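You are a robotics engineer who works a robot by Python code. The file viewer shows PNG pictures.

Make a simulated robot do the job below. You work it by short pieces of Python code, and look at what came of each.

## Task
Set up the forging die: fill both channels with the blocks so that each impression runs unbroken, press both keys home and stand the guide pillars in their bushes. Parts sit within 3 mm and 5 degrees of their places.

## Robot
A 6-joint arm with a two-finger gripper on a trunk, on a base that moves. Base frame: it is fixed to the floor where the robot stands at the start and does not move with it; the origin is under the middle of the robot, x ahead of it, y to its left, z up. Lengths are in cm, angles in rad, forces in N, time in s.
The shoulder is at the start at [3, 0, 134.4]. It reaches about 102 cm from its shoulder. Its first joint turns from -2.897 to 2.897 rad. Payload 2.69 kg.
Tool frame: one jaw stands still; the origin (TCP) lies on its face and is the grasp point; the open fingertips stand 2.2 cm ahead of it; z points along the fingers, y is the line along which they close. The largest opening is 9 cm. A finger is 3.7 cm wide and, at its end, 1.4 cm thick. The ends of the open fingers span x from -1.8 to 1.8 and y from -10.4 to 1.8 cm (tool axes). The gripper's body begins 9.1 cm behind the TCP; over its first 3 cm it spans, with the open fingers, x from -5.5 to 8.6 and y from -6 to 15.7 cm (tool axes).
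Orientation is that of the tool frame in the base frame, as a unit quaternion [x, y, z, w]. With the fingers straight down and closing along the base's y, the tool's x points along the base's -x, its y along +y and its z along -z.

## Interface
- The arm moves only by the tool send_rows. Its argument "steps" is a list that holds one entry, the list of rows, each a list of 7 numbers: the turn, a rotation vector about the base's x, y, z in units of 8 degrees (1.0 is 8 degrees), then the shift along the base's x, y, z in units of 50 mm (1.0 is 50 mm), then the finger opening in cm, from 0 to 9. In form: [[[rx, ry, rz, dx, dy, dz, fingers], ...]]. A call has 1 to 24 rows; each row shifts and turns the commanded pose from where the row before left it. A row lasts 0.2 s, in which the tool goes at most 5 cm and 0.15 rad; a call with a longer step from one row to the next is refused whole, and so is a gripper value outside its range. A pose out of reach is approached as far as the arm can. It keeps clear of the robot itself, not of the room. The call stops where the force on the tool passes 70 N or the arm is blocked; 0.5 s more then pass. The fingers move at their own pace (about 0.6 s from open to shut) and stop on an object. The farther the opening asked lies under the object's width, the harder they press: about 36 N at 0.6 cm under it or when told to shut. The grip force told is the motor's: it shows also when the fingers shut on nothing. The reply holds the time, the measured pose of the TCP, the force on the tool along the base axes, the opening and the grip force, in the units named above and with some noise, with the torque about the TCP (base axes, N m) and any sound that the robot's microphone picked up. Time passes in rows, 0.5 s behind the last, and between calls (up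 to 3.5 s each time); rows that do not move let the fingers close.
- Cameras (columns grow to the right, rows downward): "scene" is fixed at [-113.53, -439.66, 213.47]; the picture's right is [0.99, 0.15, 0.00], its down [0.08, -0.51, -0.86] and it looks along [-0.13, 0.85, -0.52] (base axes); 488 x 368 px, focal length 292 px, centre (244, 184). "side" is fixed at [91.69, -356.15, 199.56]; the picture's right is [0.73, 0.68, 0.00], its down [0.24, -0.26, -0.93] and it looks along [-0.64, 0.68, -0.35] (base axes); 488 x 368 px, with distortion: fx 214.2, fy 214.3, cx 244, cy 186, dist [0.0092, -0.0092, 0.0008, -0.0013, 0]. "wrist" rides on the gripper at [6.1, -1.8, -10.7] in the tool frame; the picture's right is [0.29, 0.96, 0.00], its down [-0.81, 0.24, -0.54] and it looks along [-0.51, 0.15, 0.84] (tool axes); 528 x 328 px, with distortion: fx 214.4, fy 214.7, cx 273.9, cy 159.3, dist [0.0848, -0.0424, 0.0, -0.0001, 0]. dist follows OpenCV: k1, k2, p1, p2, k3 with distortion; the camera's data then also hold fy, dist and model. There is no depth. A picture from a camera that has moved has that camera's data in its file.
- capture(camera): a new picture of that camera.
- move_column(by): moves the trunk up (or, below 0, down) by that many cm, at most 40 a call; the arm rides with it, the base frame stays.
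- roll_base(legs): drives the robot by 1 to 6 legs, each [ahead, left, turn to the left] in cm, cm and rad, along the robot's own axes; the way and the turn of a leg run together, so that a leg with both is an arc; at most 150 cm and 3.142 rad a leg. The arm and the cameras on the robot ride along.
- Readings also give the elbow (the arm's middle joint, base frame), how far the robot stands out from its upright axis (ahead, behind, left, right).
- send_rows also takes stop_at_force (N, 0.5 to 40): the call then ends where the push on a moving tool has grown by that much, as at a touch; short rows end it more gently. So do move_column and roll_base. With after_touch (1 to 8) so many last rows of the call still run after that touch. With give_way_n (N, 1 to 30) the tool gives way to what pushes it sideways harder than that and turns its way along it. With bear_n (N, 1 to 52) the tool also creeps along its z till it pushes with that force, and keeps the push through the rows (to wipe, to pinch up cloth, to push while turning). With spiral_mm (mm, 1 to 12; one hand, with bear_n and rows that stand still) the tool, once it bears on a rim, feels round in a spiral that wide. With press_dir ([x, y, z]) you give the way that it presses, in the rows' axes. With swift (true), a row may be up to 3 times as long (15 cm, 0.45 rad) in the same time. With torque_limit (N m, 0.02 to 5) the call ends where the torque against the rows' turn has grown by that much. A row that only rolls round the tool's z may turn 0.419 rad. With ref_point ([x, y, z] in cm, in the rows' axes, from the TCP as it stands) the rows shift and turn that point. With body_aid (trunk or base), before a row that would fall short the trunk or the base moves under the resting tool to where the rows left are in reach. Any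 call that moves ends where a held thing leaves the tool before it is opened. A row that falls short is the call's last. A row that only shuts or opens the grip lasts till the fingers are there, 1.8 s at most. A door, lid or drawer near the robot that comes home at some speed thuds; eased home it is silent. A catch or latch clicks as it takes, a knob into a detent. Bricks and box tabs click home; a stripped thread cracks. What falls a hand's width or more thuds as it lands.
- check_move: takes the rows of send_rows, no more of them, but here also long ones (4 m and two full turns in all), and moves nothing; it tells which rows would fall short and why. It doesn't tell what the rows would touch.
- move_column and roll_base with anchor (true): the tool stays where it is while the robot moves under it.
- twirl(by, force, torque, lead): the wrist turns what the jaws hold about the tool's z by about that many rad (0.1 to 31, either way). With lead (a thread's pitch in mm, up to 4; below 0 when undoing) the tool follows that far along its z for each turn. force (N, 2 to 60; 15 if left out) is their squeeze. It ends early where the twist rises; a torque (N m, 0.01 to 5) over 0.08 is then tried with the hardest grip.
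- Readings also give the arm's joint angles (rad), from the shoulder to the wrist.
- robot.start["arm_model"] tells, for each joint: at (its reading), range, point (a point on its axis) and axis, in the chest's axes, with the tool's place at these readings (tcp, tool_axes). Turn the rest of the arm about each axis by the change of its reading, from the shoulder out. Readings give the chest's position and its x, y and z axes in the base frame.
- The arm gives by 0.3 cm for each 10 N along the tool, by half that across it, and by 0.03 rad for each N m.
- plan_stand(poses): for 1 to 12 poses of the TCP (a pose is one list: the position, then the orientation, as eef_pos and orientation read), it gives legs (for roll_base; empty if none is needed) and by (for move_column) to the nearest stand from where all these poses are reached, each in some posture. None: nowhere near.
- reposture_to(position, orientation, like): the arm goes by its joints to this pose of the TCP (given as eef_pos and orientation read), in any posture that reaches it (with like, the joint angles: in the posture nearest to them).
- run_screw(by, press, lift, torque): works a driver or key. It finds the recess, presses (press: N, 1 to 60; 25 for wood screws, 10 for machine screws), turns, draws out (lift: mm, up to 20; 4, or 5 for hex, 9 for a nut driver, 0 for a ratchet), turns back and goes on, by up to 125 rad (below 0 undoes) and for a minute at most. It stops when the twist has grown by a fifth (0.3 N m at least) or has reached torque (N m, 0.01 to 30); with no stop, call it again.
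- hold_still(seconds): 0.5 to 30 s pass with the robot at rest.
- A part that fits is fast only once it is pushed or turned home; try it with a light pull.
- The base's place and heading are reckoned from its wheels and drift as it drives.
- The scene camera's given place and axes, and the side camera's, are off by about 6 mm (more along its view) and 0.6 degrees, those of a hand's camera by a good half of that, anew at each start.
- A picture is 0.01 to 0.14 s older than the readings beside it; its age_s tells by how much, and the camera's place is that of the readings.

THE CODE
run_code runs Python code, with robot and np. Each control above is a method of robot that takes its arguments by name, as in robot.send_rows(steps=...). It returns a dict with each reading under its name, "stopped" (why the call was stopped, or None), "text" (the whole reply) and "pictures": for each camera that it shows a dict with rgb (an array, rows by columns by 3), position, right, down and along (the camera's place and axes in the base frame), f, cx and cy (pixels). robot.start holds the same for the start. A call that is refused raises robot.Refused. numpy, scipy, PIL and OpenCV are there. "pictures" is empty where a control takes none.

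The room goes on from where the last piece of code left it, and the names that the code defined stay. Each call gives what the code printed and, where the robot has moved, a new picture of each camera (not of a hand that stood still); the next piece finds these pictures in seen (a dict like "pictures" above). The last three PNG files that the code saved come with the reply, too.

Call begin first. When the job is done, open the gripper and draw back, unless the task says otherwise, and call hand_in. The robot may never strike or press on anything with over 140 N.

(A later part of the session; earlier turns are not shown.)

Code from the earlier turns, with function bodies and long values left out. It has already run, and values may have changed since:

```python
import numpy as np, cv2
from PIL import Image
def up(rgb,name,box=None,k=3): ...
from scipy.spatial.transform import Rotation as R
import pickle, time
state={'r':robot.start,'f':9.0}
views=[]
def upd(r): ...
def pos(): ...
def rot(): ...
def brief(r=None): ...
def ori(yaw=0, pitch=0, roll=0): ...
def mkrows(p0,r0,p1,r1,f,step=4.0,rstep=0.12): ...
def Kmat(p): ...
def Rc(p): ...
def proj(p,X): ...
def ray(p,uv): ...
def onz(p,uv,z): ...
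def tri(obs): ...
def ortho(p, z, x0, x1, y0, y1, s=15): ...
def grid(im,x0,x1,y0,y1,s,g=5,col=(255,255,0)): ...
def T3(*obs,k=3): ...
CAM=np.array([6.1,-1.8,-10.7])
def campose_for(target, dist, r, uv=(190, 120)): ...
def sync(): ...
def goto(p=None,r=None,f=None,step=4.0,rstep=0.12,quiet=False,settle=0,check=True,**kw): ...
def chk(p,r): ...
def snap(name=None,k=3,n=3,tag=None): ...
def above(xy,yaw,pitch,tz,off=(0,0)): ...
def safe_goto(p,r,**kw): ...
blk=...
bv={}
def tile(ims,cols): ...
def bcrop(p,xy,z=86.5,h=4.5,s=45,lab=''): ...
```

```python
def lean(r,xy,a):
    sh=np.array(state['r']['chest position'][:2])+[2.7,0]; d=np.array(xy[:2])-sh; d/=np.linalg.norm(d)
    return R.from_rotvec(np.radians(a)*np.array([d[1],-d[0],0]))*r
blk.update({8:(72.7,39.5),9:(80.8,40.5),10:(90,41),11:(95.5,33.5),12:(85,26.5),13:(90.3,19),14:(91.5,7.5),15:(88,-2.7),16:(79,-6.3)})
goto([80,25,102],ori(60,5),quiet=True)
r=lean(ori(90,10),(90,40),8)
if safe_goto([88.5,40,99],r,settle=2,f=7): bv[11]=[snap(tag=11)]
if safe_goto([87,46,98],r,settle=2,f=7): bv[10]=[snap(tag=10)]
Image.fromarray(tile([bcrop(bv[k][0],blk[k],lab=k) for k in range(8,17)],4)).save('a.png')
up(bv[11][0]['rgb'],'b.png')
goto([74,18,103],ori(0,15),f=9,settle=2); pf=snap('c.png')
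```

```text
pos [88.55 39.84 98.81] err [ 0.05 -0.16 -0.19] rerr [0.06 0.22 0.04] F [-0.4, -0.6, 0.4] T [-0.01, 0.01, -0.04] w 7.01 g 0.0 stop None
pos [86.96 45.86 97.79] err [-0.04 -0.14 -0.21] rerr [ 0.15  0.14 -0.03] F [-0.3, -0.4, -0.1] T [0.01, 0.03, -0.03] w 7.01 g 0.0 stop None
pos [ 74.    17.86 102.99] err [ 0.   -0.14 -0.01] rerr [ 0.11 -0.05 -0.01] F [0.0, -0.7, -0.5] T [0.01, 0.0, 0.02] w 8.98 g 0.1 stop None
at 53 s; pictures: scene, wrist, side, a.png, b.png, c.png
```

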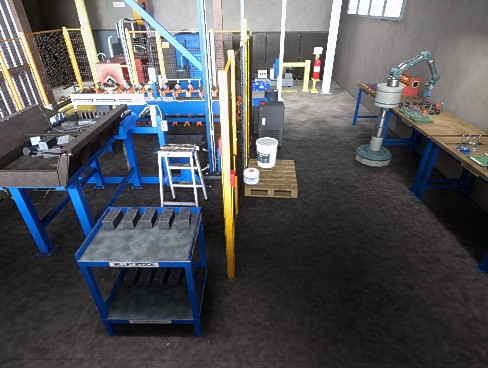

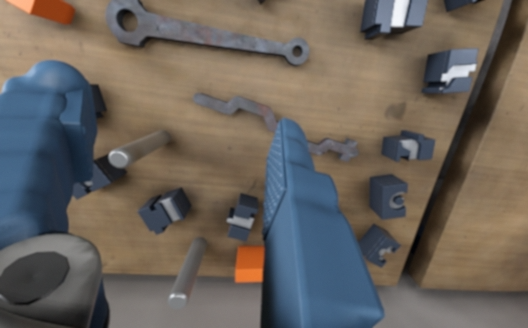

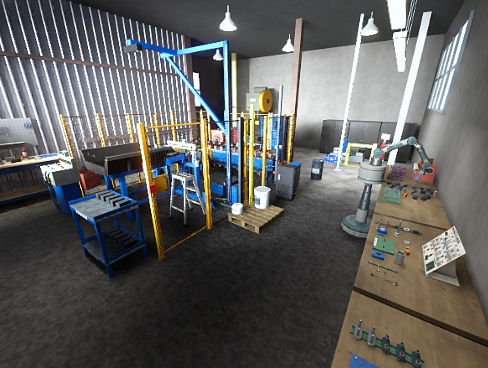

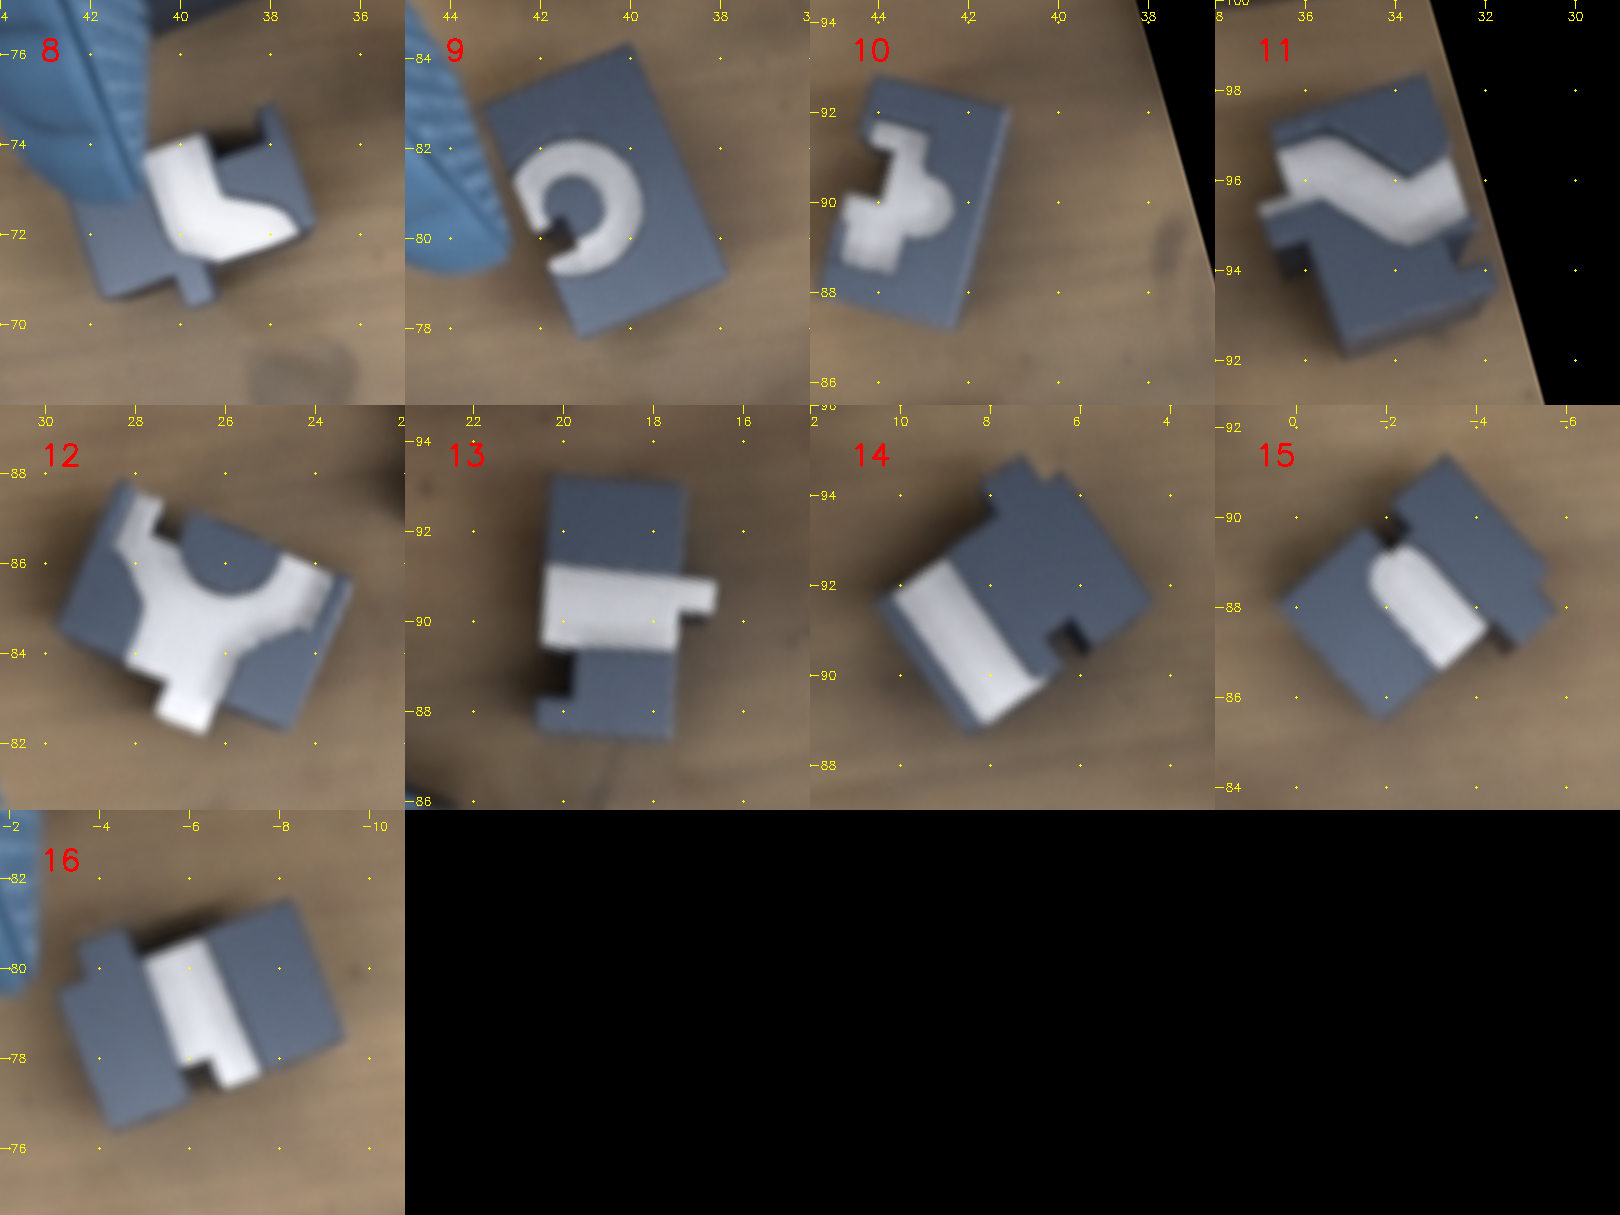

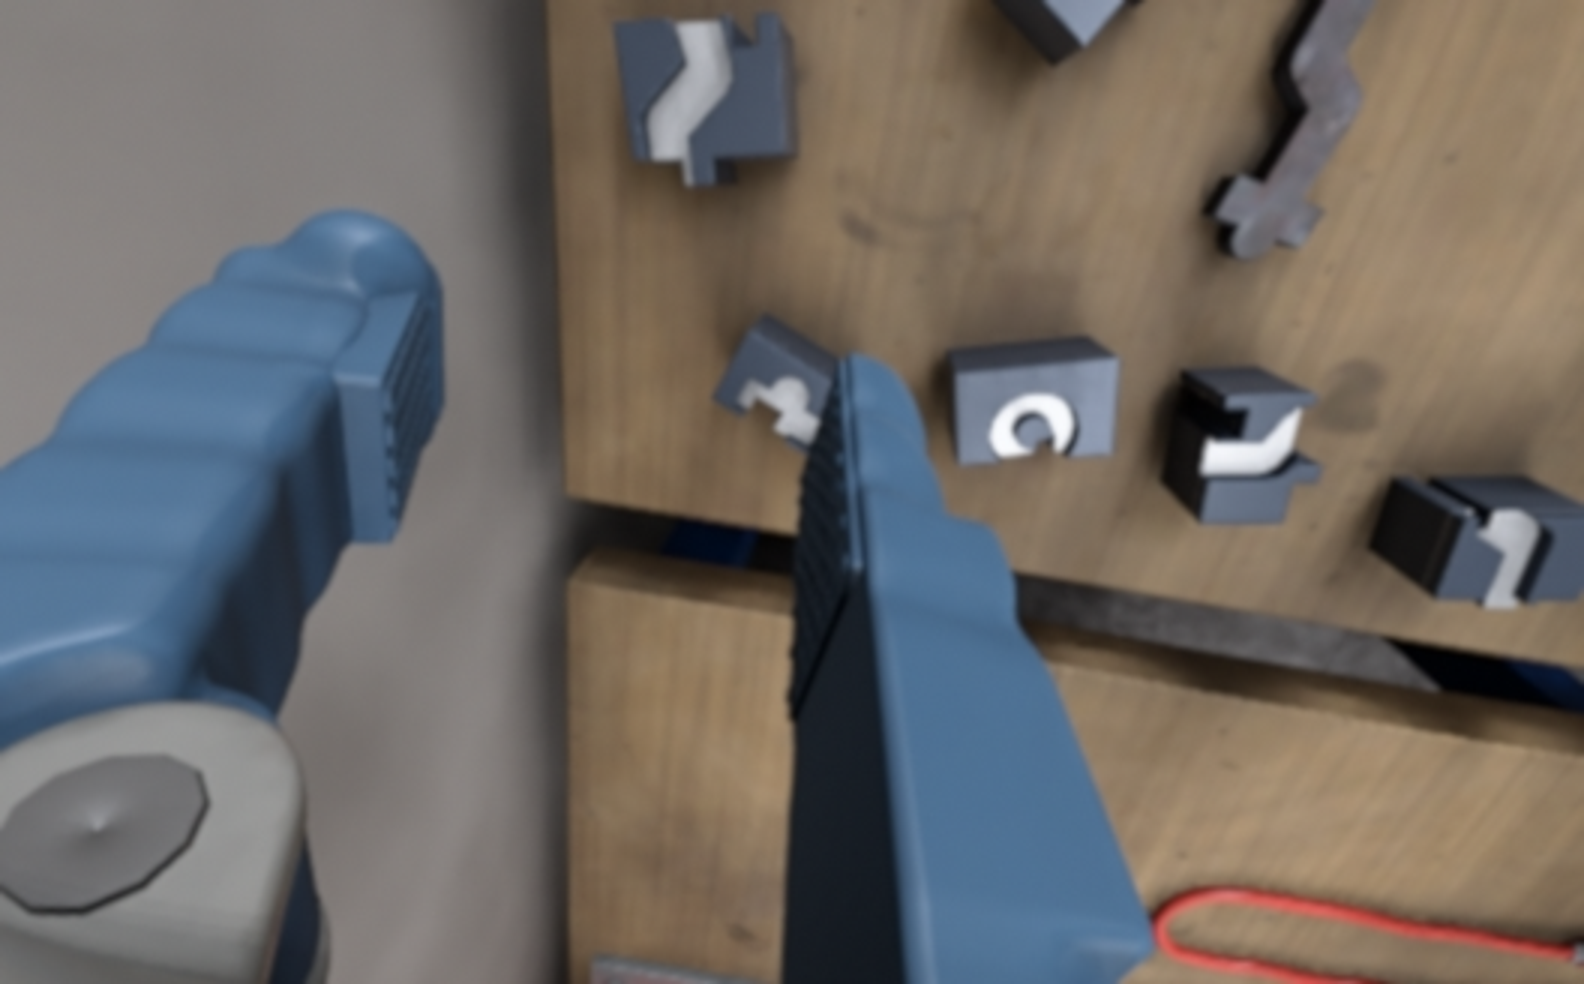

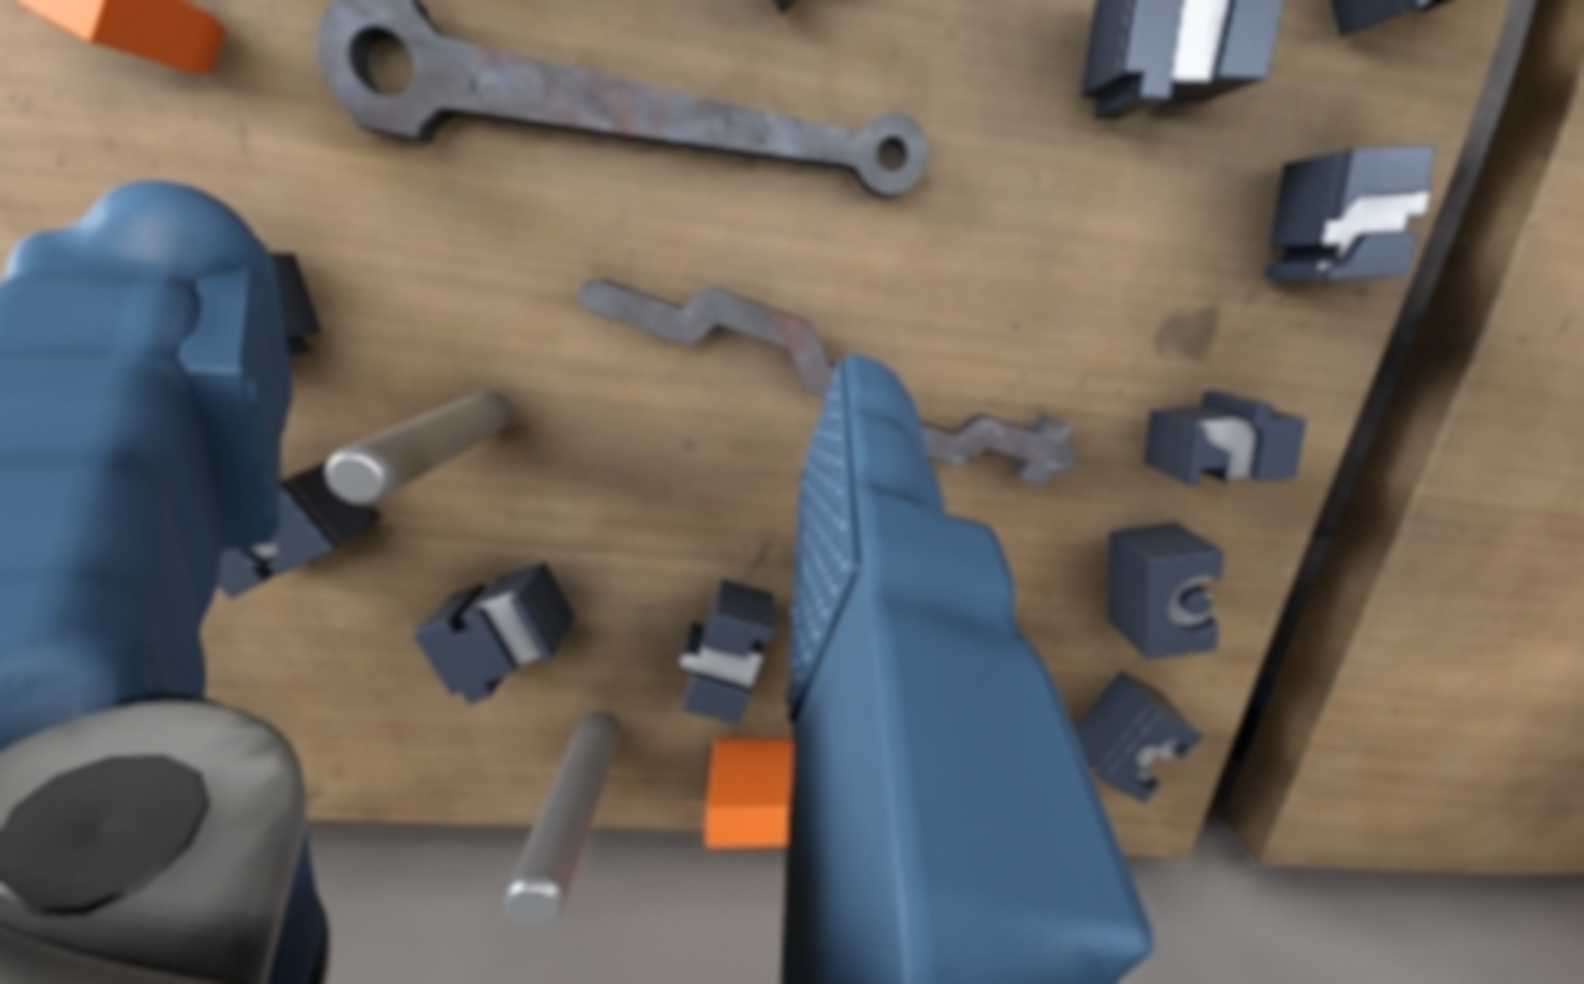

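```python
dv=[]
goto([66,0,103],ori(0,10),quiet=True)
for P,r in (([62,-3,98],ori(0,12)),([60,-20,100],ori(0,12)),([61,-36,98],ori(0,12)),([56,-42,98],ori(-82,12)),([57,-25,100],ori(-82,12)),([56,-9,98],ori(-82,12)),([58,-4,101],ori(-82,0))):
    if safe_goto(P,r,settle=3): dv.append(snap(tag='die'))
up(dv[0]['rgb'],'a.png');up(dv[2]['rgb'],'b.png');up(dv[5]['rgb'],'c.png')
```

```text
pos [62.   -3.44 98.  ] err [ 0.   -0.44  0.  ] rerr [0.13 0.17 0.1 ] F [1.0, 0.6, -0.4] T [0.02, 0.01, 0.01] w 8.98 g 0.0 stop None
pos [ 59.95 -20.16 100.05] err [-0.05 -0.16  0.05] rerr [0.13 0.17 0.1 ] F [-1.4, 0.8, -1.1] T [-0.02, -0.03, 0.03] w 8.98 g 0.1 stop None
pos [ 61.15 -36.    97.91] err [ 0.15  0.   -0.09] rerr [0.24 0.17 0.09] F [1.2, -0.3, -0.6] T [0.02, -0.01, 0.02] w 8.98 g 0.0 stop None
pos [ 56.11 -42.1   97.91] err [ 0.11 -0.1  -0.09] rerr [-0.26 -0.21  0.05] F [0.8, -0.5, -0.9] T [0.01, -0.03, -0.01] w 8.98 g 0.0 stop None
pos [ 57.04 -25.14 100.14] err [ 0.04 -0.14  0.14] rerr [ 0.05 -0.05  0.23] F [0.3, 0.5, 0.9] T [0.0, 0.0, -0.01] w 8.98 g 0.1 stop None
pos [55.99 -9.25 98.01] err [-0.01 -0.25  0.01] rerr [-0.11 -0.06  0.23] F [0.2, 0.0, -0.6] T [-0.03, -0.04, -0.05] w 8.98 g 0.0 stop None
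pos [ 57.82  -4.06 101.2 ] err [-0.18 -0.06  0.2 ] rerr [0.   0.   0.19] F [0.2, 0.0, -0.7] T [0.0, 0.01, 0.03] w 8.98 g 0.0 stop None
at 69 s; pictures: scene, wrist, side, a.png, b.png, c.png
```

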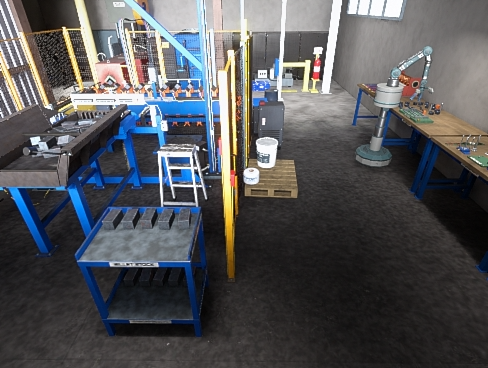

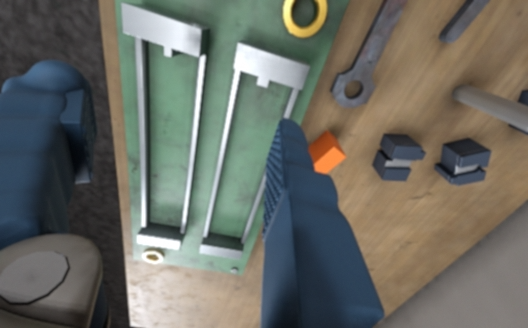

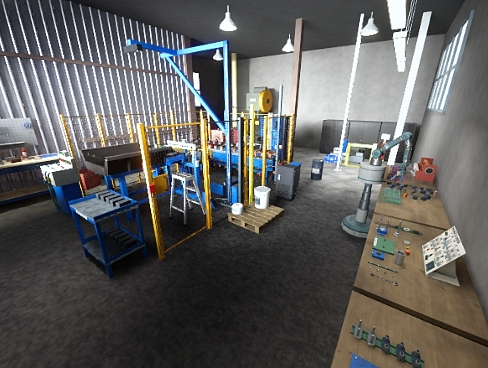

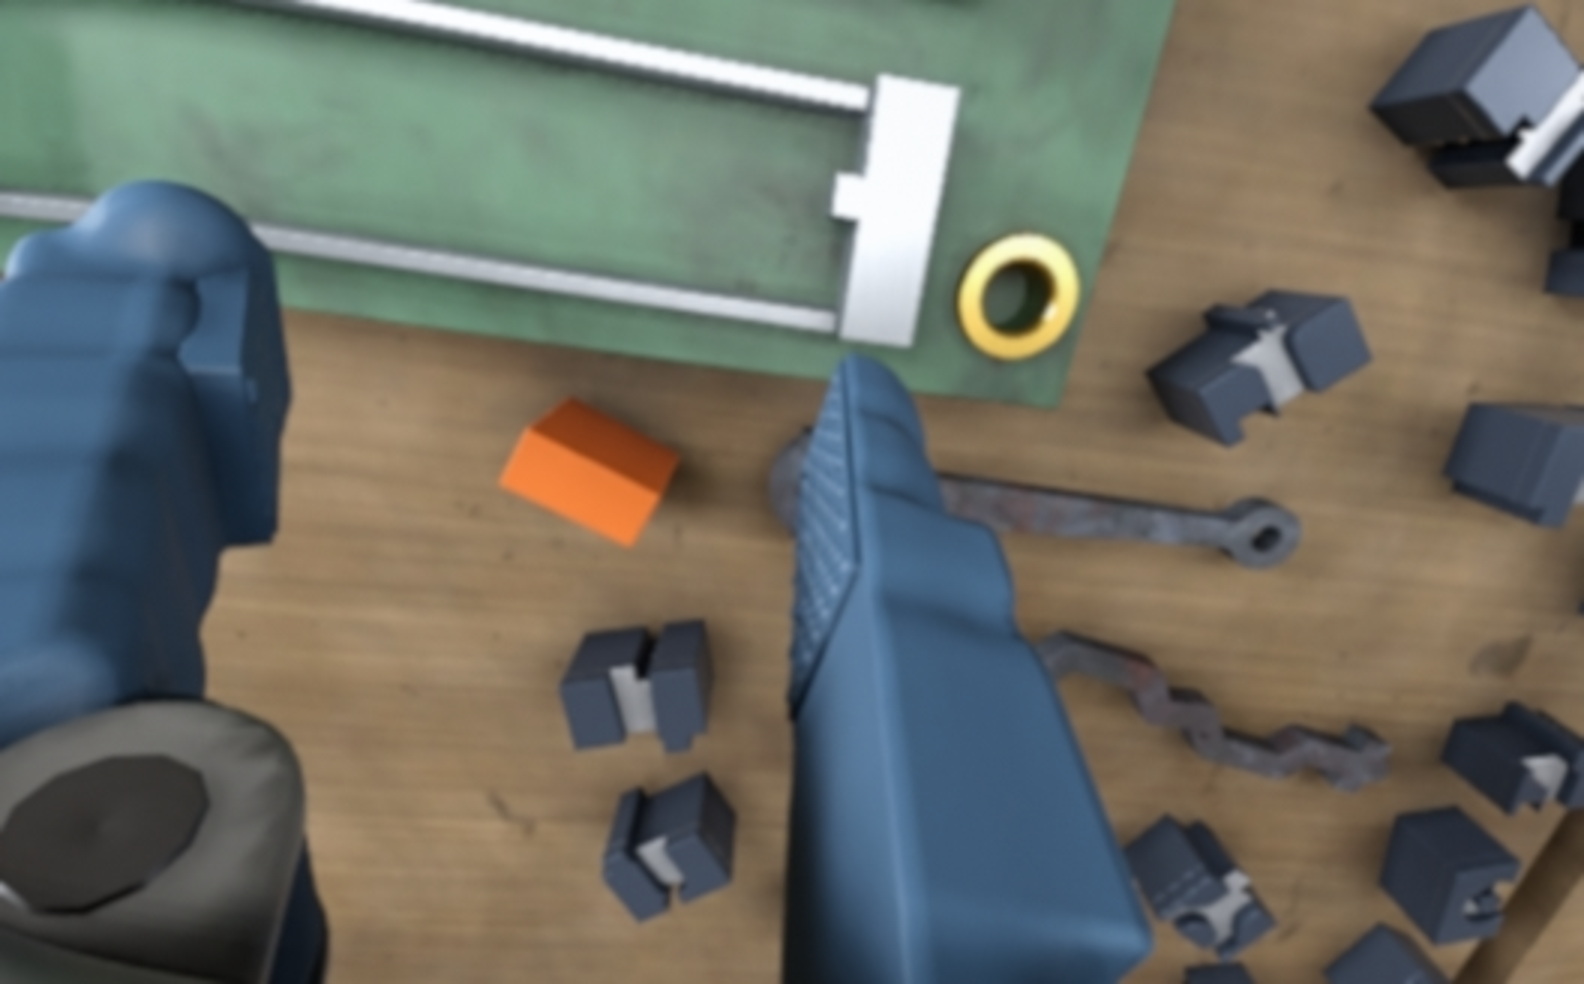

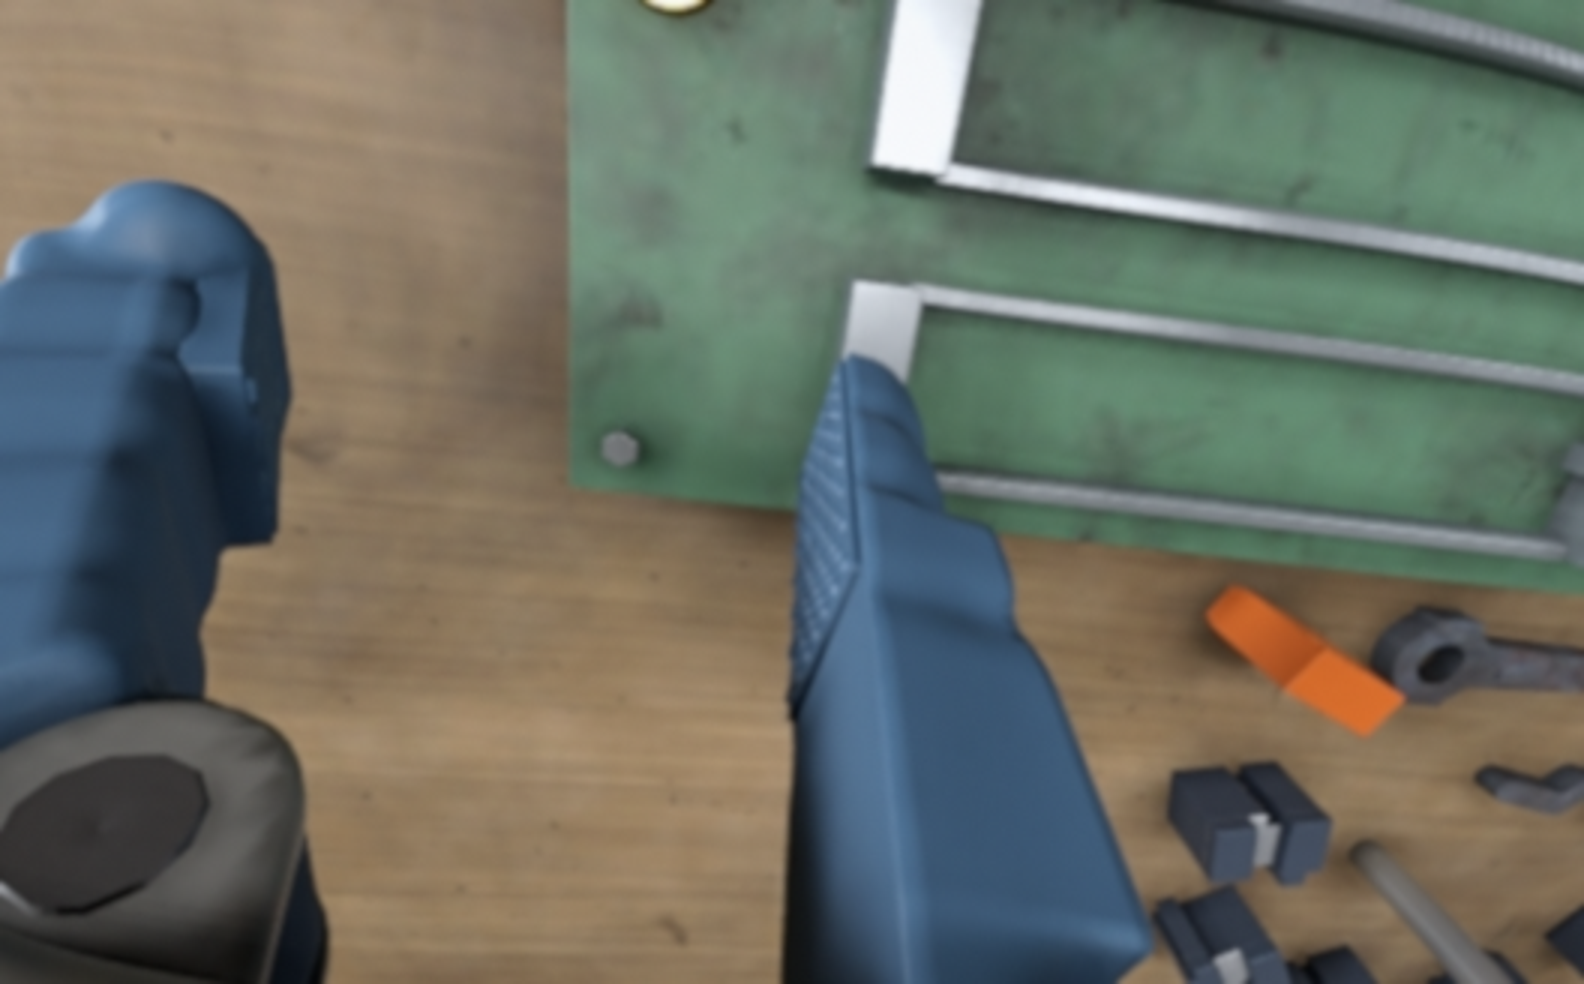

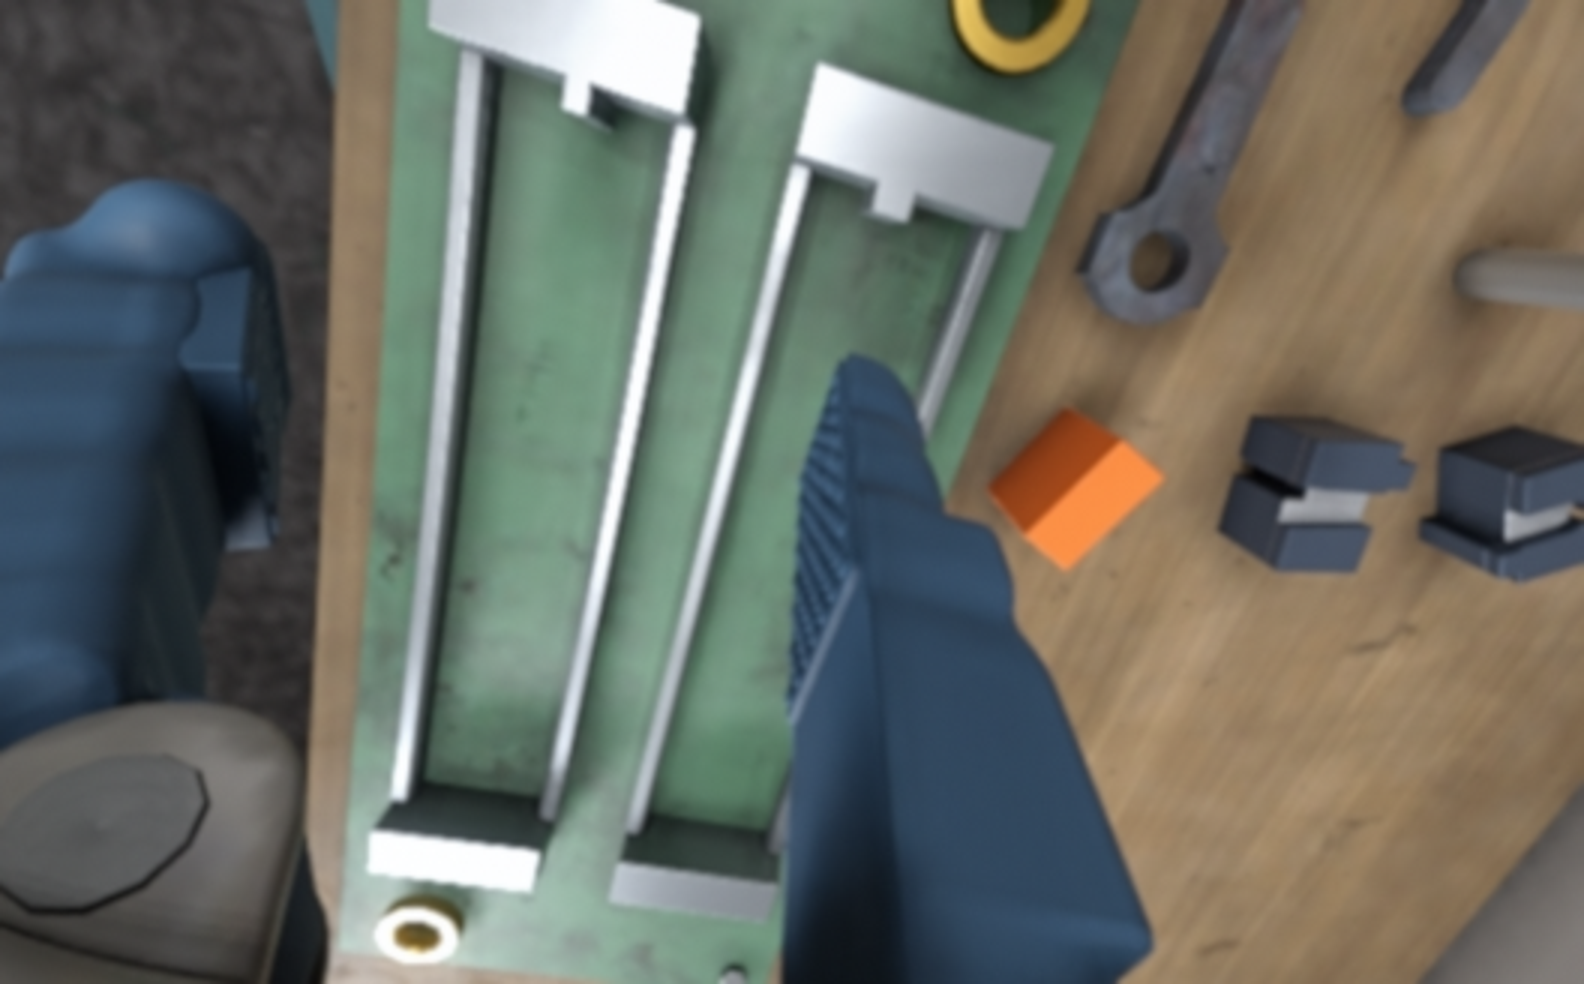

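```python
for P,r in (([56,-22,99],ori(-82,30)),([57,-12,99],ori(-82,-15)),([54,-18,100],ori(-82,5,20)),([60,-18,100],ori(-82,5,-20)),([62,-20,99],ori(-130,10)),([62,-20,101],ori(-40,10)),([64,-20,99],ori(0,30)),([56,-20,99],ori(0,-10)),([60,-18,99],ori(50,10)),([60,-18,99],ori(98,10)),([60,-32,99],ori(98,10)),([60,-5,100],ori(98,15))):
    if safe_goto(P,r,settle=3,quiet=True): dv.append(snap(tag='die'))
print(len(views),len(dv))
Image.fromarray(tile([p['rgb'] for p in dv[7:]],3)).save('a.png')
pickle.dump(views,open('views.pkl','wb'))
```

```text
NO [57, -12, 99] would fall short: row 1 (row 1: the arm can't take that pose from this posture; short by 3.1 cm and 0.244 rad; another posture of the arm reaches the last pose; with body_aid the robot looks for a place from which the rows are in reach)
NO [56, -20, 99] would fall short: row 1 (row 1: the arm can't take that pose from this posture; short by 1.4 cm and 0.105 rad; another posture of the arm reaches the last pose; with body_aid the robot looks for a place from which the rows are in reach)
40 17
at 92 s; pictures: scene, wrist, side, a.png
```

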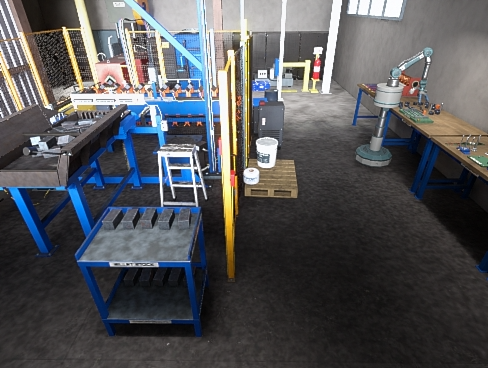

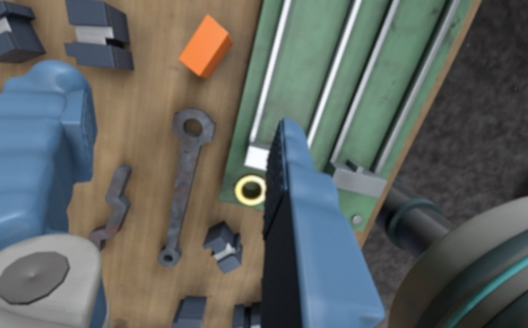

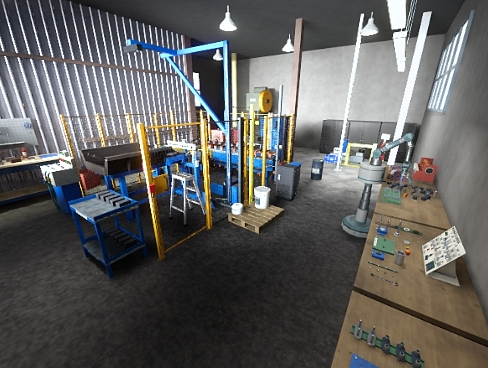

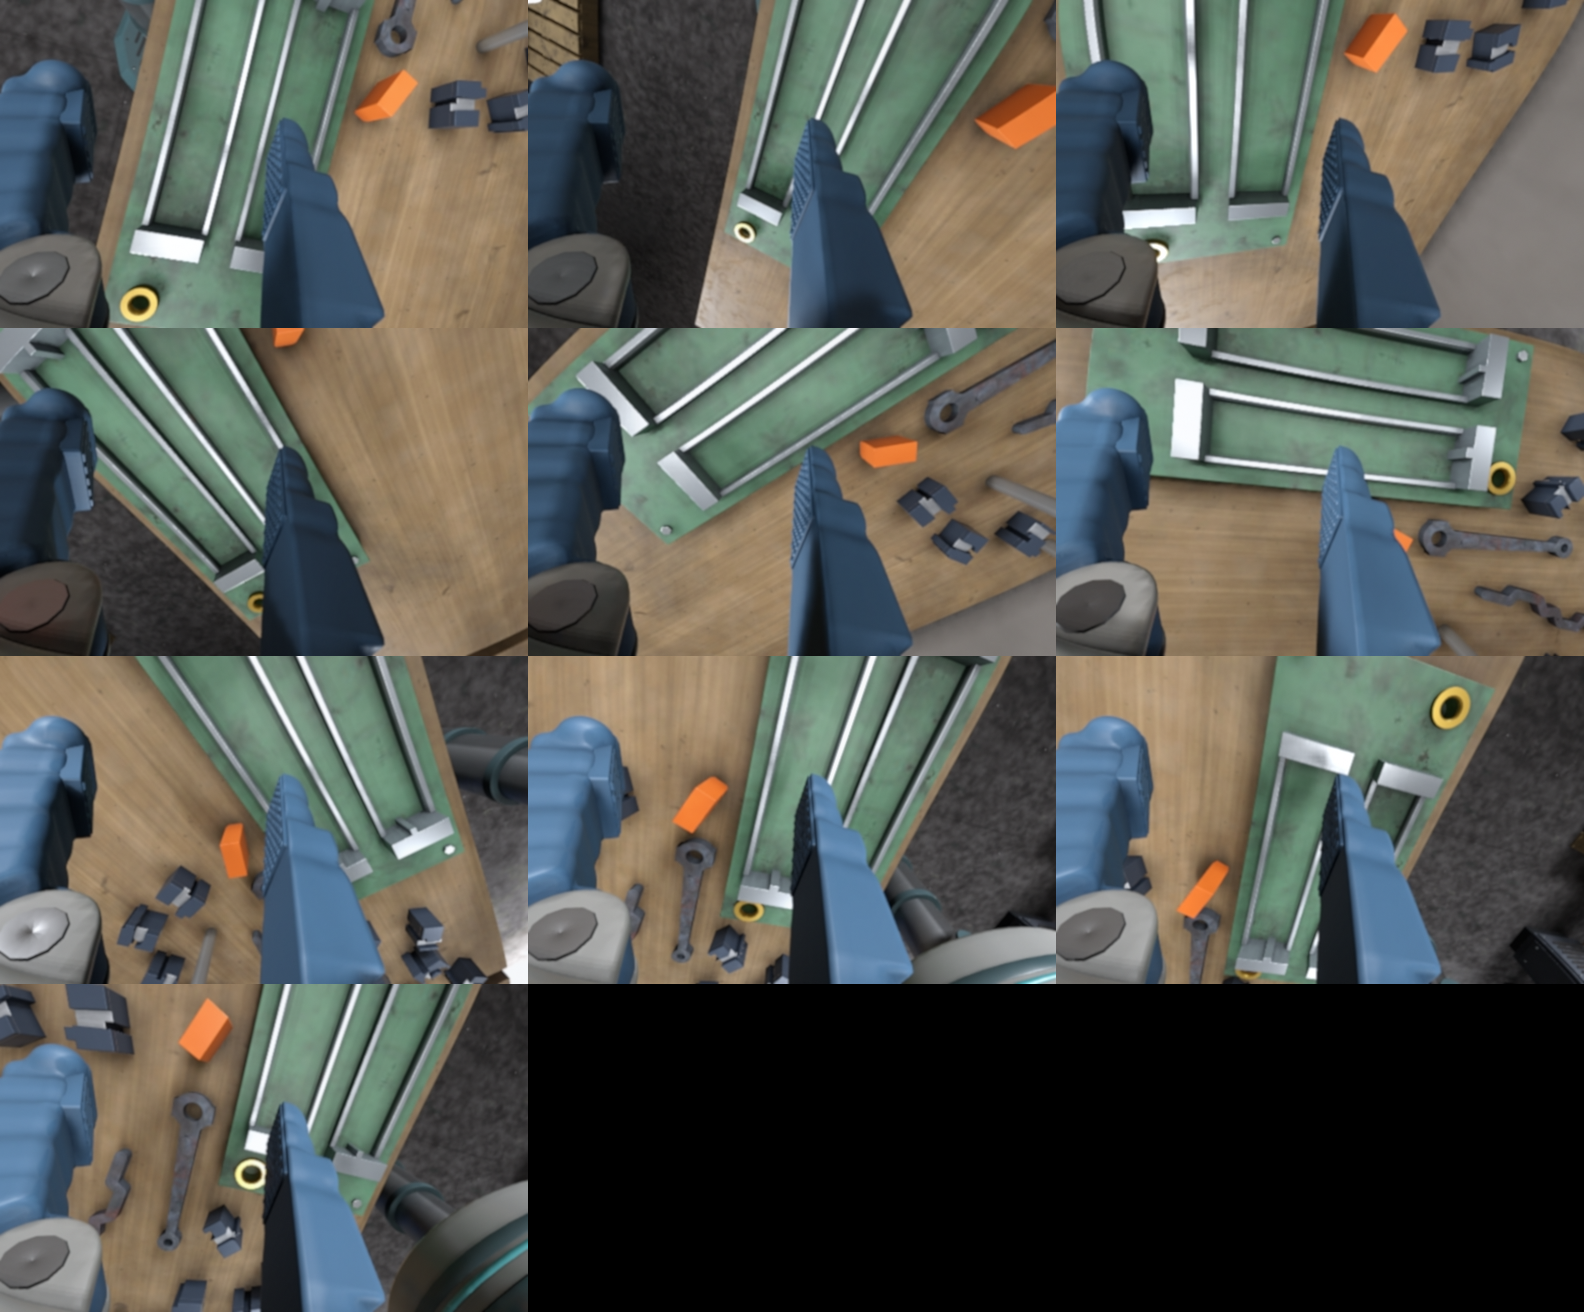

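```python
from scipy.optimize import least_squares
from scipy import ndimage as ndi, sparse
cv_=[p for p in views if 'cp' in p]
print(len(cv_))
# tool->camera nominal
for p in cv_[:4]:
    rq=R.from_quat(p['q']); print(rq.inv().apply(p['position']-p['tcp']), np.degrees((rq.inv()*R.from_matrix(Rc(p).T)).as_rotvec()))
def masks(p):
    hsv=cv2.cvtColor(p['rgb'],cv2.COLOR_RGB2HSV).astype(int); h,s_,v=hsv[...,0],hsv[...,1],hsv[...,2]
    wood=(h>=10)&(h<=23)&(s_>50)&(s_<140)&(v>60); wood[225:,:110]=False
    green=(h>=50)&(h<=82)&(s_>35)&(v>60)
    return wood,green
OB=(30,108,-60,45); OS=8
def orth2(p,img,z,interp=cv2.INTER_LINEAR,B=OB,s=OS):
    x0,x1,y0,y1=B
    xs=x1-np.arange(int(round((x1-x0)*s)))/s; ys=y1-np.arange(int(round((y1-y0)*s)))/s
    G=np.stack(list(np.meshgrid(xs,ys,indexing='ij'))+[np.full((len(xs),len(ys)),z)],-1)
    uv=proj(p,G).astype(np.float32); dist=np.linalg.norm(G-p['position'],axis=-1)
    return [cv2.remap(i,uv[...,0],uv[...,1],interp) for i in img],dist
def prep(p,z,which):
    m=masks(p)[which]; m=cv2.morphologyEx(m.astype(np.uint8),cv2.MORPH_CLOSE,np.ones((3,3)))
    m=cv2.erode(m,np.ones((5,5)),borderValue=0).astype(np.float32)
    g=np.log(p['rgb'].astype(np.float32).mean(-1)+5)
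    (g,m),d=orth2(p,[g,m],z)
    m=((m>0.99)&(d<42)).astype(np.float32)
    def gb(s_): return cv2.GaussianBlur(g*m,(0,0),s_)/(cv2.GaussianBlur(m,(0,0),s_)+1e-4)
    return ((gb(1.2)-gb(5))*m).astype(np.float32),m,d
def matchall(vs,zs,sr=10):
    M=[]
    for which,z in enumerate(zs):
        P=[prep(p,z,which) for p in vs]; hw=14 if which==0 else 11
        E=[cv2.erode(q[1],np.ones((2*hw+1,2*hw+1)),borderValue=0) for q in P]
        for i in range(len(vs)):
            pts=cv2.goodFeaturesToTrack(P[i][0],80,0.02,16,mask=E[i].astype(np.uint8),blockSize=13)
            if pts is None: continue
            for j in range(len(vs)):
                if j==i: continue
                for u,v in pts.reshape(-1,2).astype(int):
                    if E[j][v,u]<1 or P[i][2][v,u]>P[j][2][v,u]: continue
                    if min(u,v)<hw+sr or v+hw+sr>=E[j].shape[0] or u+hw+sr>=E[j].shape[1]: continue
                    c=cv2.matchTemplate(P[j][0][v-hw-sr:v+hw+sr+1,u-hw-sr:u+hw+sr+1],P[i][0][v-hw:v+hw+1,u-hw:u+hw+1],cv2.TM_CCOEFF_NORMED)
                    b,a=np.unravel_index(c.argmax(),c.shape)
                    if c.max()<0.8 or min(a,b)==0 or max(a,b)==2*sr: continue
                    gx=(c[b,a+1]-c[b,a-1])/2; gy=(c[b+1,a]-c[b-1,a])/2
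                    H=np.array([[c[b,a+1]+c[b,a-1]-2*c[b,a],(c[b+1,a+1]+c[b-1,a-1]-c[b+1,a-1]-c[b-1,a+1])/4],[0,c[b+1,a]+c[b-1,a]-2*c[b,a]]]); H[1,0]=H[0,1]
                    if np.linalg.eigvalsh(-H)[0]<0.015: continue
                    d=-np.linalg.solve(H,[gx,gy])
                    if abs(d).max()>1: continue
                    Xi=[OB[1]-v/OS,OB[3]-u/OS,z]; Xj=[OB[1]-(v+b-sr+d[1])/OS,OB[3]-(u+a-sr+d[0])/OS,z]
                    ci=Rc(vs[i])@(Xi-vs[i]['position']); cj=Rc(vs[j])@(Xj-vs[j]['position'])
                    M.append([i,j,which,*(ci/np.linalg.norm(ci)),*(cj/np.linalg.norm(cj)),P[j][2][v,u]])
    return np.array(M)
t=time.time(); M=matchall(cv_,(82,85)); print(M.shape,(M[:,2]==1).sum(),time.time()-t)
print(np.bincount(np.r_[M[:,0],M[:,1]].astype(int)))
```

```text
34
[  6.05  -1.93 -10.54] [-27.84 -20.74  71.22]
[  6.19  -2.07 -10.61] [-27.92 -20.49  71.24]
[  6.21  -1.77 -10.62] [-27.91 -20.65  71.09]
[  6.2   -2.19 -10.73] [-27.92 -20.66  71.14]
(1514, 10) 361 15.498561382293701
[ 68  10  56  54  50  91  81  62  28  86  89  50  59 101  60   9 127  90 131 127  99 151  63  87 129 115  98 145 130 150 149  81 156  46]
at 92 s; pictures: none, as the robot has not moved
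```

```python
def ba(vs,M,sp=0.1,sr=0.1,he0=None):
    n=len(vs); P0=np.array([p['position'] for p in vs]); R0=R.from_matrix([Rc(p).T for p in vs])
    I=M[:,0].astype(int);J=M[:,1].astype(int);W=M[:,2].astype(int)
    def poses(x):
        d=x[10:].reshape(n,6)
        Pp=P0+R0.apply(x[:3])+d[:,:3]; Rr=R.from_rotvec(np.radians(d[:,3:]))*R0*R.from_rotvec(np.radians(x[3:6]))
        return Pp,Rr.as_matrix()
    def hit(Pp,Rm,I,c,x):
        d=np.einsum('nij,nj->ni',Rm[I],c); o=Pp[I]; nrm=np.array([-x[8]/100,-x[9]/100,1]); 
        t=(x[6:8][W]-(o-[60,0,0])@nrm)/(d@nrm); return o+d*t[:,None]
    def f(x):
        Pp,Rm=poses(x); e=(hit(Pp,Rm,I,M[:,3:6],x)-hit(Pp,Rm,J,M[:,6:9],x))[:,:2]/(0.0018*M[:,9:10])
        e=e/np.sqrt(1+(e**2).sum(1,keepdims=True)/4)**.5
        d=x[10:].reshape(n,6)
        return np.r_[e.ravel(),(d[:,:3]/sp).ravel(),(d[:,3:]/sr).ravel(),x[:3]/0.5,x[3:6]/0.5,x[8:10]/0.3]
    x=np.zeros(10+6*n); x[6:8]=82,85
    s=least_squares(f,x); C=np.linalg.inv(s.jac.T@s.jac)
    print('cost',s.cost,'med',np.median(abs(s.fun[:2*len(M)])),'\nhe',s.x[:10],'\nsd',np.sqrt(np.diag(C))[:10],'\nview rms',s.x[10:].reshape(n,6).std(0))
    return s.x
x1=ba(cv_,M,0.002,0.002); x2=ba(cv_,M,0.1,0.1)
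d=x2[10:].reshape(-1,6)
for p,q in zip(cv_,d):
    rq=R.from_quat(p['cq']); cc=p['cp']+rq.apply([6.15,-1.95,-10.65])
    rq2=R.from_quat(p['q']); ct=p['tcp']+rq2.apply([6.15,-1.95,-10.65])
    print(p['id'],q,'cmd-cam',cc-p['position'],'tcp-cam',ct-p['position'])
```

```text
cost 2025.6949081283797 med 0.8152349244564705 
he [ 0.11 -0.11  0.12  0.2   0.19 -0.07 81.91 85.    0.16  0.19] 
sd [0.01 0.01 0.01 0.01 0.01 0.01 0.01 0.01 0.05 0.02] 
view rms [0. 0. 0. 0. 0. 0.]
cost 528.4732690767058 med 0.2547718316784988 
he [ 0.17 -0.1   0.14  0.24  0.09 -0.06 81.92 84.95  0.06  0.09] 
sd [0.03 0.05 0.13 0.03 0.03 0.04 0.14 0.14 0.08 0.07] 
view rms [0.04 0.05 0.07 0.04 0.04 0.05]
6 [-0.07  0.    0.02 -0.01  0.03 -0.01] cmd-cam [-0.05  0.02 -0.07] tcp-cam [-0.08 -0.02  0.13]
7 [ 0.01  0.02  0.06  0.03 -0.01  0.02] cmd-cam [-0.01  0.27  0.02] tcp-cam [0.05 0.12 0.04]
8 [-0.   -0.05  0.02 -0.08  0.02  0.05] cmd-cam [-0.01 -0.04 -0.03] tcp-cam [ 0.06 -0.18  0.02]
9 [ 0.02  0.04 -0.05  0.01 -0.01  0.02] cmd-cam [ 0.   -0.07 -0.11] tcp-cam [ 0.03  0.24 -0.09]
10 [-0.06  0.02  0.01  0.01 -0.   -0.01] cmd-cam [-0.13  0.13  0.01] tcp-cam [ 0.04 -0.09 -0.02]
11 [ 0.01 -0.02 -0.02  0.01 -0.01  0.04] cmd-cam [-0.05  0.21  0.28] tcp-cam [ 0.03  0.   -0.09]
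12 [ 0.05  0.02 -0.05 -0.03  0.02  0.17] cmd-cam [ 0.04  0.01 -0.07] tcp-cam [ 0.02 -0.01 -0.03]
13 [-0.05 -0.02  0.02 -0.03  0.04 -0.06] cmd-cam [-0.15  0.06  0.07] tcp-cam [-0.04 -0.08 -0.03]
14 [ 0.   -0.01 -0.03  0.01 -0.01 -0.02] cmd-cam [-0.07  0.03  0.16] tcp-cam [ 0.06  0.04 -0.  ]
15 [ 0.02 -0.02 -0.1  -0.06 -0.03 -0.05] cmd-cam [-0.03  0.07 -0.05] tcp-cam [ 0.05  0.07 -0.26]
16 [ 0.03  0.04 -0.    0.06  0.06 -0.03] cmd-cam [ 0.12  0.08 -0.01] tcp-cam [ 0.11  0.07 -0.04]
17 [-0.07 -0.07 -0.03 -0.01  0.01 -0.06] cmd-cam [-0.13  0.07  0.07] tcp-cam [-0.14 -0.14 -0.05]
18 [ 0.01 -0.02  0.02 -0.02  0.02  0.  ] cmd-cam [-0.01 -0.01  0.15] tcp-cam [ 0.04 -0.02  0.05]
19 [-0.01 -0.03  0.08  0.02 -0.05  0.03] cmd-cam [-0.12  0.11  0.08] tcp-cam [-0.1  -0.07 -0.1 ]
20 [-0.07 -0.08  0.03 -0.04  0.05  0.06] cmd-cam [-0.08  0.08  0.31] tcp-cam [ 0.02 -0.09  0.11]
21 [ 0.04 -0.02  0.   -0.01 -0.03 -0.08] cmd-cam [0.12 0.1  0.22] tcp-cam [ 0.11 -0.07 -0.01]
22 [ 0.01  0.08  0.12  0.08 -0.02 -0.01] cmd-cam [-0.09  0.27  0.13] tcp-cam [-0.11  0.11  0.11]
23 [ 0.01  0.03 -0.01  0.01  0.03 -0.01] cmd-cam [-0.07  0.4  -0.11] tcp-cam [-0.03 -0.07 -0.11]
24 [-0.03  0.01  0.    0.   -0.1   0.03] cmd-cam [-0.03  0.15 -0.08] tcp-cam [-0.04 -0.04 -0.03]
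25 [ 0.    0.08 -0.06 -0.    0.01 -0.07] cmd-cam [-0.25  0.07  0.02] tcp-cam [-0.06  0.02 -0.07]
26 [ 0.02  0.02 -0.01  0.12 -0.02 -0.06] cmd-cam [-0.11  0.07  0.01] tcp-cam [-0.05  0.02 -0.11]
27 [-0.08 -0.05 -0.07 -0.04  0.02 -0.05] cmd-cam [-0.11  0.11 -0.19] tcp-cam [-0.09 -0.05 -0.05]
28 [ 0.01 -0.07  0.02 -0.03  0.03  0.04] cmd-cam [-0.07  0.22 -0.06] tcp-cam [-0.11 -0.01 -0.06]
29 [ 0.01 -0.07 -0.16 -0.02 -0.09  0.01] cmd-cam [-0.01  0.03 -0.28] tcp-cam [-0.21 -0.04 -0.08]
30 [ 0.03 -0.05  0.06  0.04  0.06 -0.03] cmd-cam [-0.11  0.26 -0.07] tcp-cam [-0.09 -0.03 -0.05]
31 [-0.03 -0.03  0.1   0.02 -0.04  0.02] cmd-cam [-0.08  0.05  0.09] tcp-cam [-0.15  0.04  0.07]
32 [ 0.01  0.02 -0.08 -0.04 -0.    0.01] cmd-cam [-0.11  0.07 -0.13] tcp-cam [-0.13 -0.   -0.11]
33 [ 0.07 -0.    0.06  0.03  0.11 -0.01] cmd-cam [-0.02  0.23 -0.04] tcp-cam [-0.08  0.14 -0.08]
34 [ 0.05  0.01  0.12  0.01 -0.03  0.08] cmd-cam [-0.12  0.04  0.08] tcp-cam [0.02 0.01 0.1 ]
35 [-0.04  0.    0.04 -0.03  0.02 -0.  ] cmd-cam [-0.13  0.13  0.03] tcp-cam [-0.06  0.09 -0.06]
36 [-0.04  0.04  0.09 -0.01 -0.03 -0.03] cmd-cam [-0.05  0.15  0.12] tcp-cam [-0.05  0.08  0.03]
37 [ 0.04 -0.03  0.04 -0.01 -0.06 -0.03] cmd-cam [-0.03  0.2   0.07] tcp-cam [-0.08  0.04  0.04]
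38 [ 0.    0.06 -0.14  0.03 -0.03  0.  ] cmd-cam [-0.05  0.19 -0.1 ] tcp-cam [ 0.11  0.12 -0.1 ]
39 [ 0.11  0.15 -0.08 -0.01  0.08  0.08] cmd-cam [-0.01  0.43 -0.14] tcp-cam [ 0.03  0.18 -0.21]
at 92 s; pictures: none, as the robot has not moved
```

```python
HE=x2[:6].copy()
# nominal tool->camera
CAMt=np.mean([R.from_quat(p['q']).inv().apply(p['position']-p['tcp']) for p in cv_],0)
CAMr=R.concatenate([R.from_quat(p['q']).inv()*R.from_matrix(Rc(p).T) for p in cv_]).mean()
print(CAMt)
CT=CAMt+CAMr.apply(HE[:3]); CR=CAMr*R.from_rotvec(np.radians(HE[3:6])); print(CT)
def setcam(p,P,Rr):
    q=dict(p); m=Rr.as_matrix(); q['position']=np.array(P); q['right'],q['down'],q['along']=m[:,0],m[:,1],m[:,2]
    q['TR']=Rr*CR.inv(); q['TP']=q['position']-q['TR'].apply(CT); return q
def fix(p,d=None):
    R0=R.from_matrix(Rc(p).T)
    if d is not None:
        return setcam(p,p['position']+R0.apply(HE[:3])+d[:3],R.from_rotvec(np.radians(d[3:]))*R0*R.from_rotvec(np.radians(HE[3:6])))
    rq=R.from_quat(p['q']); Rt=R.concatenate([R0*CAMr.inv(),rq]).mean(weights=[2,1])
    tp=(p['position']-Rt.apply(CAMt)+p['tcp'])/2
    return setcam(p,tp+Rt.apply(CT),Rt*CR)
FV={p['id']:fix(p,q) for p,q in zip(cv_,x2[10:].reshape(-1,6))}
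def frame_ortho(p,o,ang,z,u0,u1,v0_,v1_,s):
    # image right=+u, image up=+v ; u axis at angle ang in base
    a=np.radians(ang); U=np.array([np.cos(a),np.sin(a)]); V=np.array([-U[1],U[0]])
    us=u0+np.arange(int(round((u1-u0)*s)))/s; vs=v1_-np.arange(int(round((v1_-v0_)*s)))/s
    G=np.array(o[:2])+us[None,:,None]*U+vs[:,None,None]*V
    G=np.concatenate([G,np.full(G.shape[:2]+(1,),z)],-1); uv=proj(p,G).astype(np.float32)
    return cv2.remap(p['rgb'],uv[...,0],uv[...,1],cv2.INTER_CUBIC)
def fgrid(im,u0,u1,v0_,v1_,s,g=1,lab=None,col=(255,255,0)):
    im=im.copy()
    for u in np.arange(np.ceil(u0/g)*g,u1,g):
        x=int(round((u-u0)*s)); cv2.putText(im,'%g'%u,(x-5,12),0,0.38,col,1)
        for v in np.arange(np.ceil(v0_/g)*g,v1_,g): cv2.circle(im,(x,int(round((v1_-v)*s))),1,(255,0,0),-1)
    for v in np.arange(np.ceil(v0_/g)*g,v1_,g): cv2.putText(im,'%g'%v,(1,int(round((v1_-v)*s))+4),0,0.38,col,1)
    if lab is not None: cv2.putText(im,str(lab),(25,40),0,0.7,(255,0,0),2)
    return im
print([p['id'] for p in dv])
B=(-6,6,-10,10); ims=[fgrid(frame_ortho(FV[i],(53,-3.5),-81.7,88,*B,33),*B,33,lab=i) for i in (23,28,29,39)]
B=(27,39,-10,10); ims+=[fgrid(frame_ortho(FV[i],(53,-3.5),-81.7,88,*B,33),*B,33,lab=i) for i in (25,26,27,38)]
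Image.fromarray(tile(ims,4)).save('a.png')
```

```text
[  6.16  -1.92 -10.68]
[  6.21  -1.76 -10.51]
[23, 24, 25, 26, 27, 28, 29, 30, 31, 32, 33, 34, 35, 36, 37, 38, 39]
at 92 s; pictures: a.png
```

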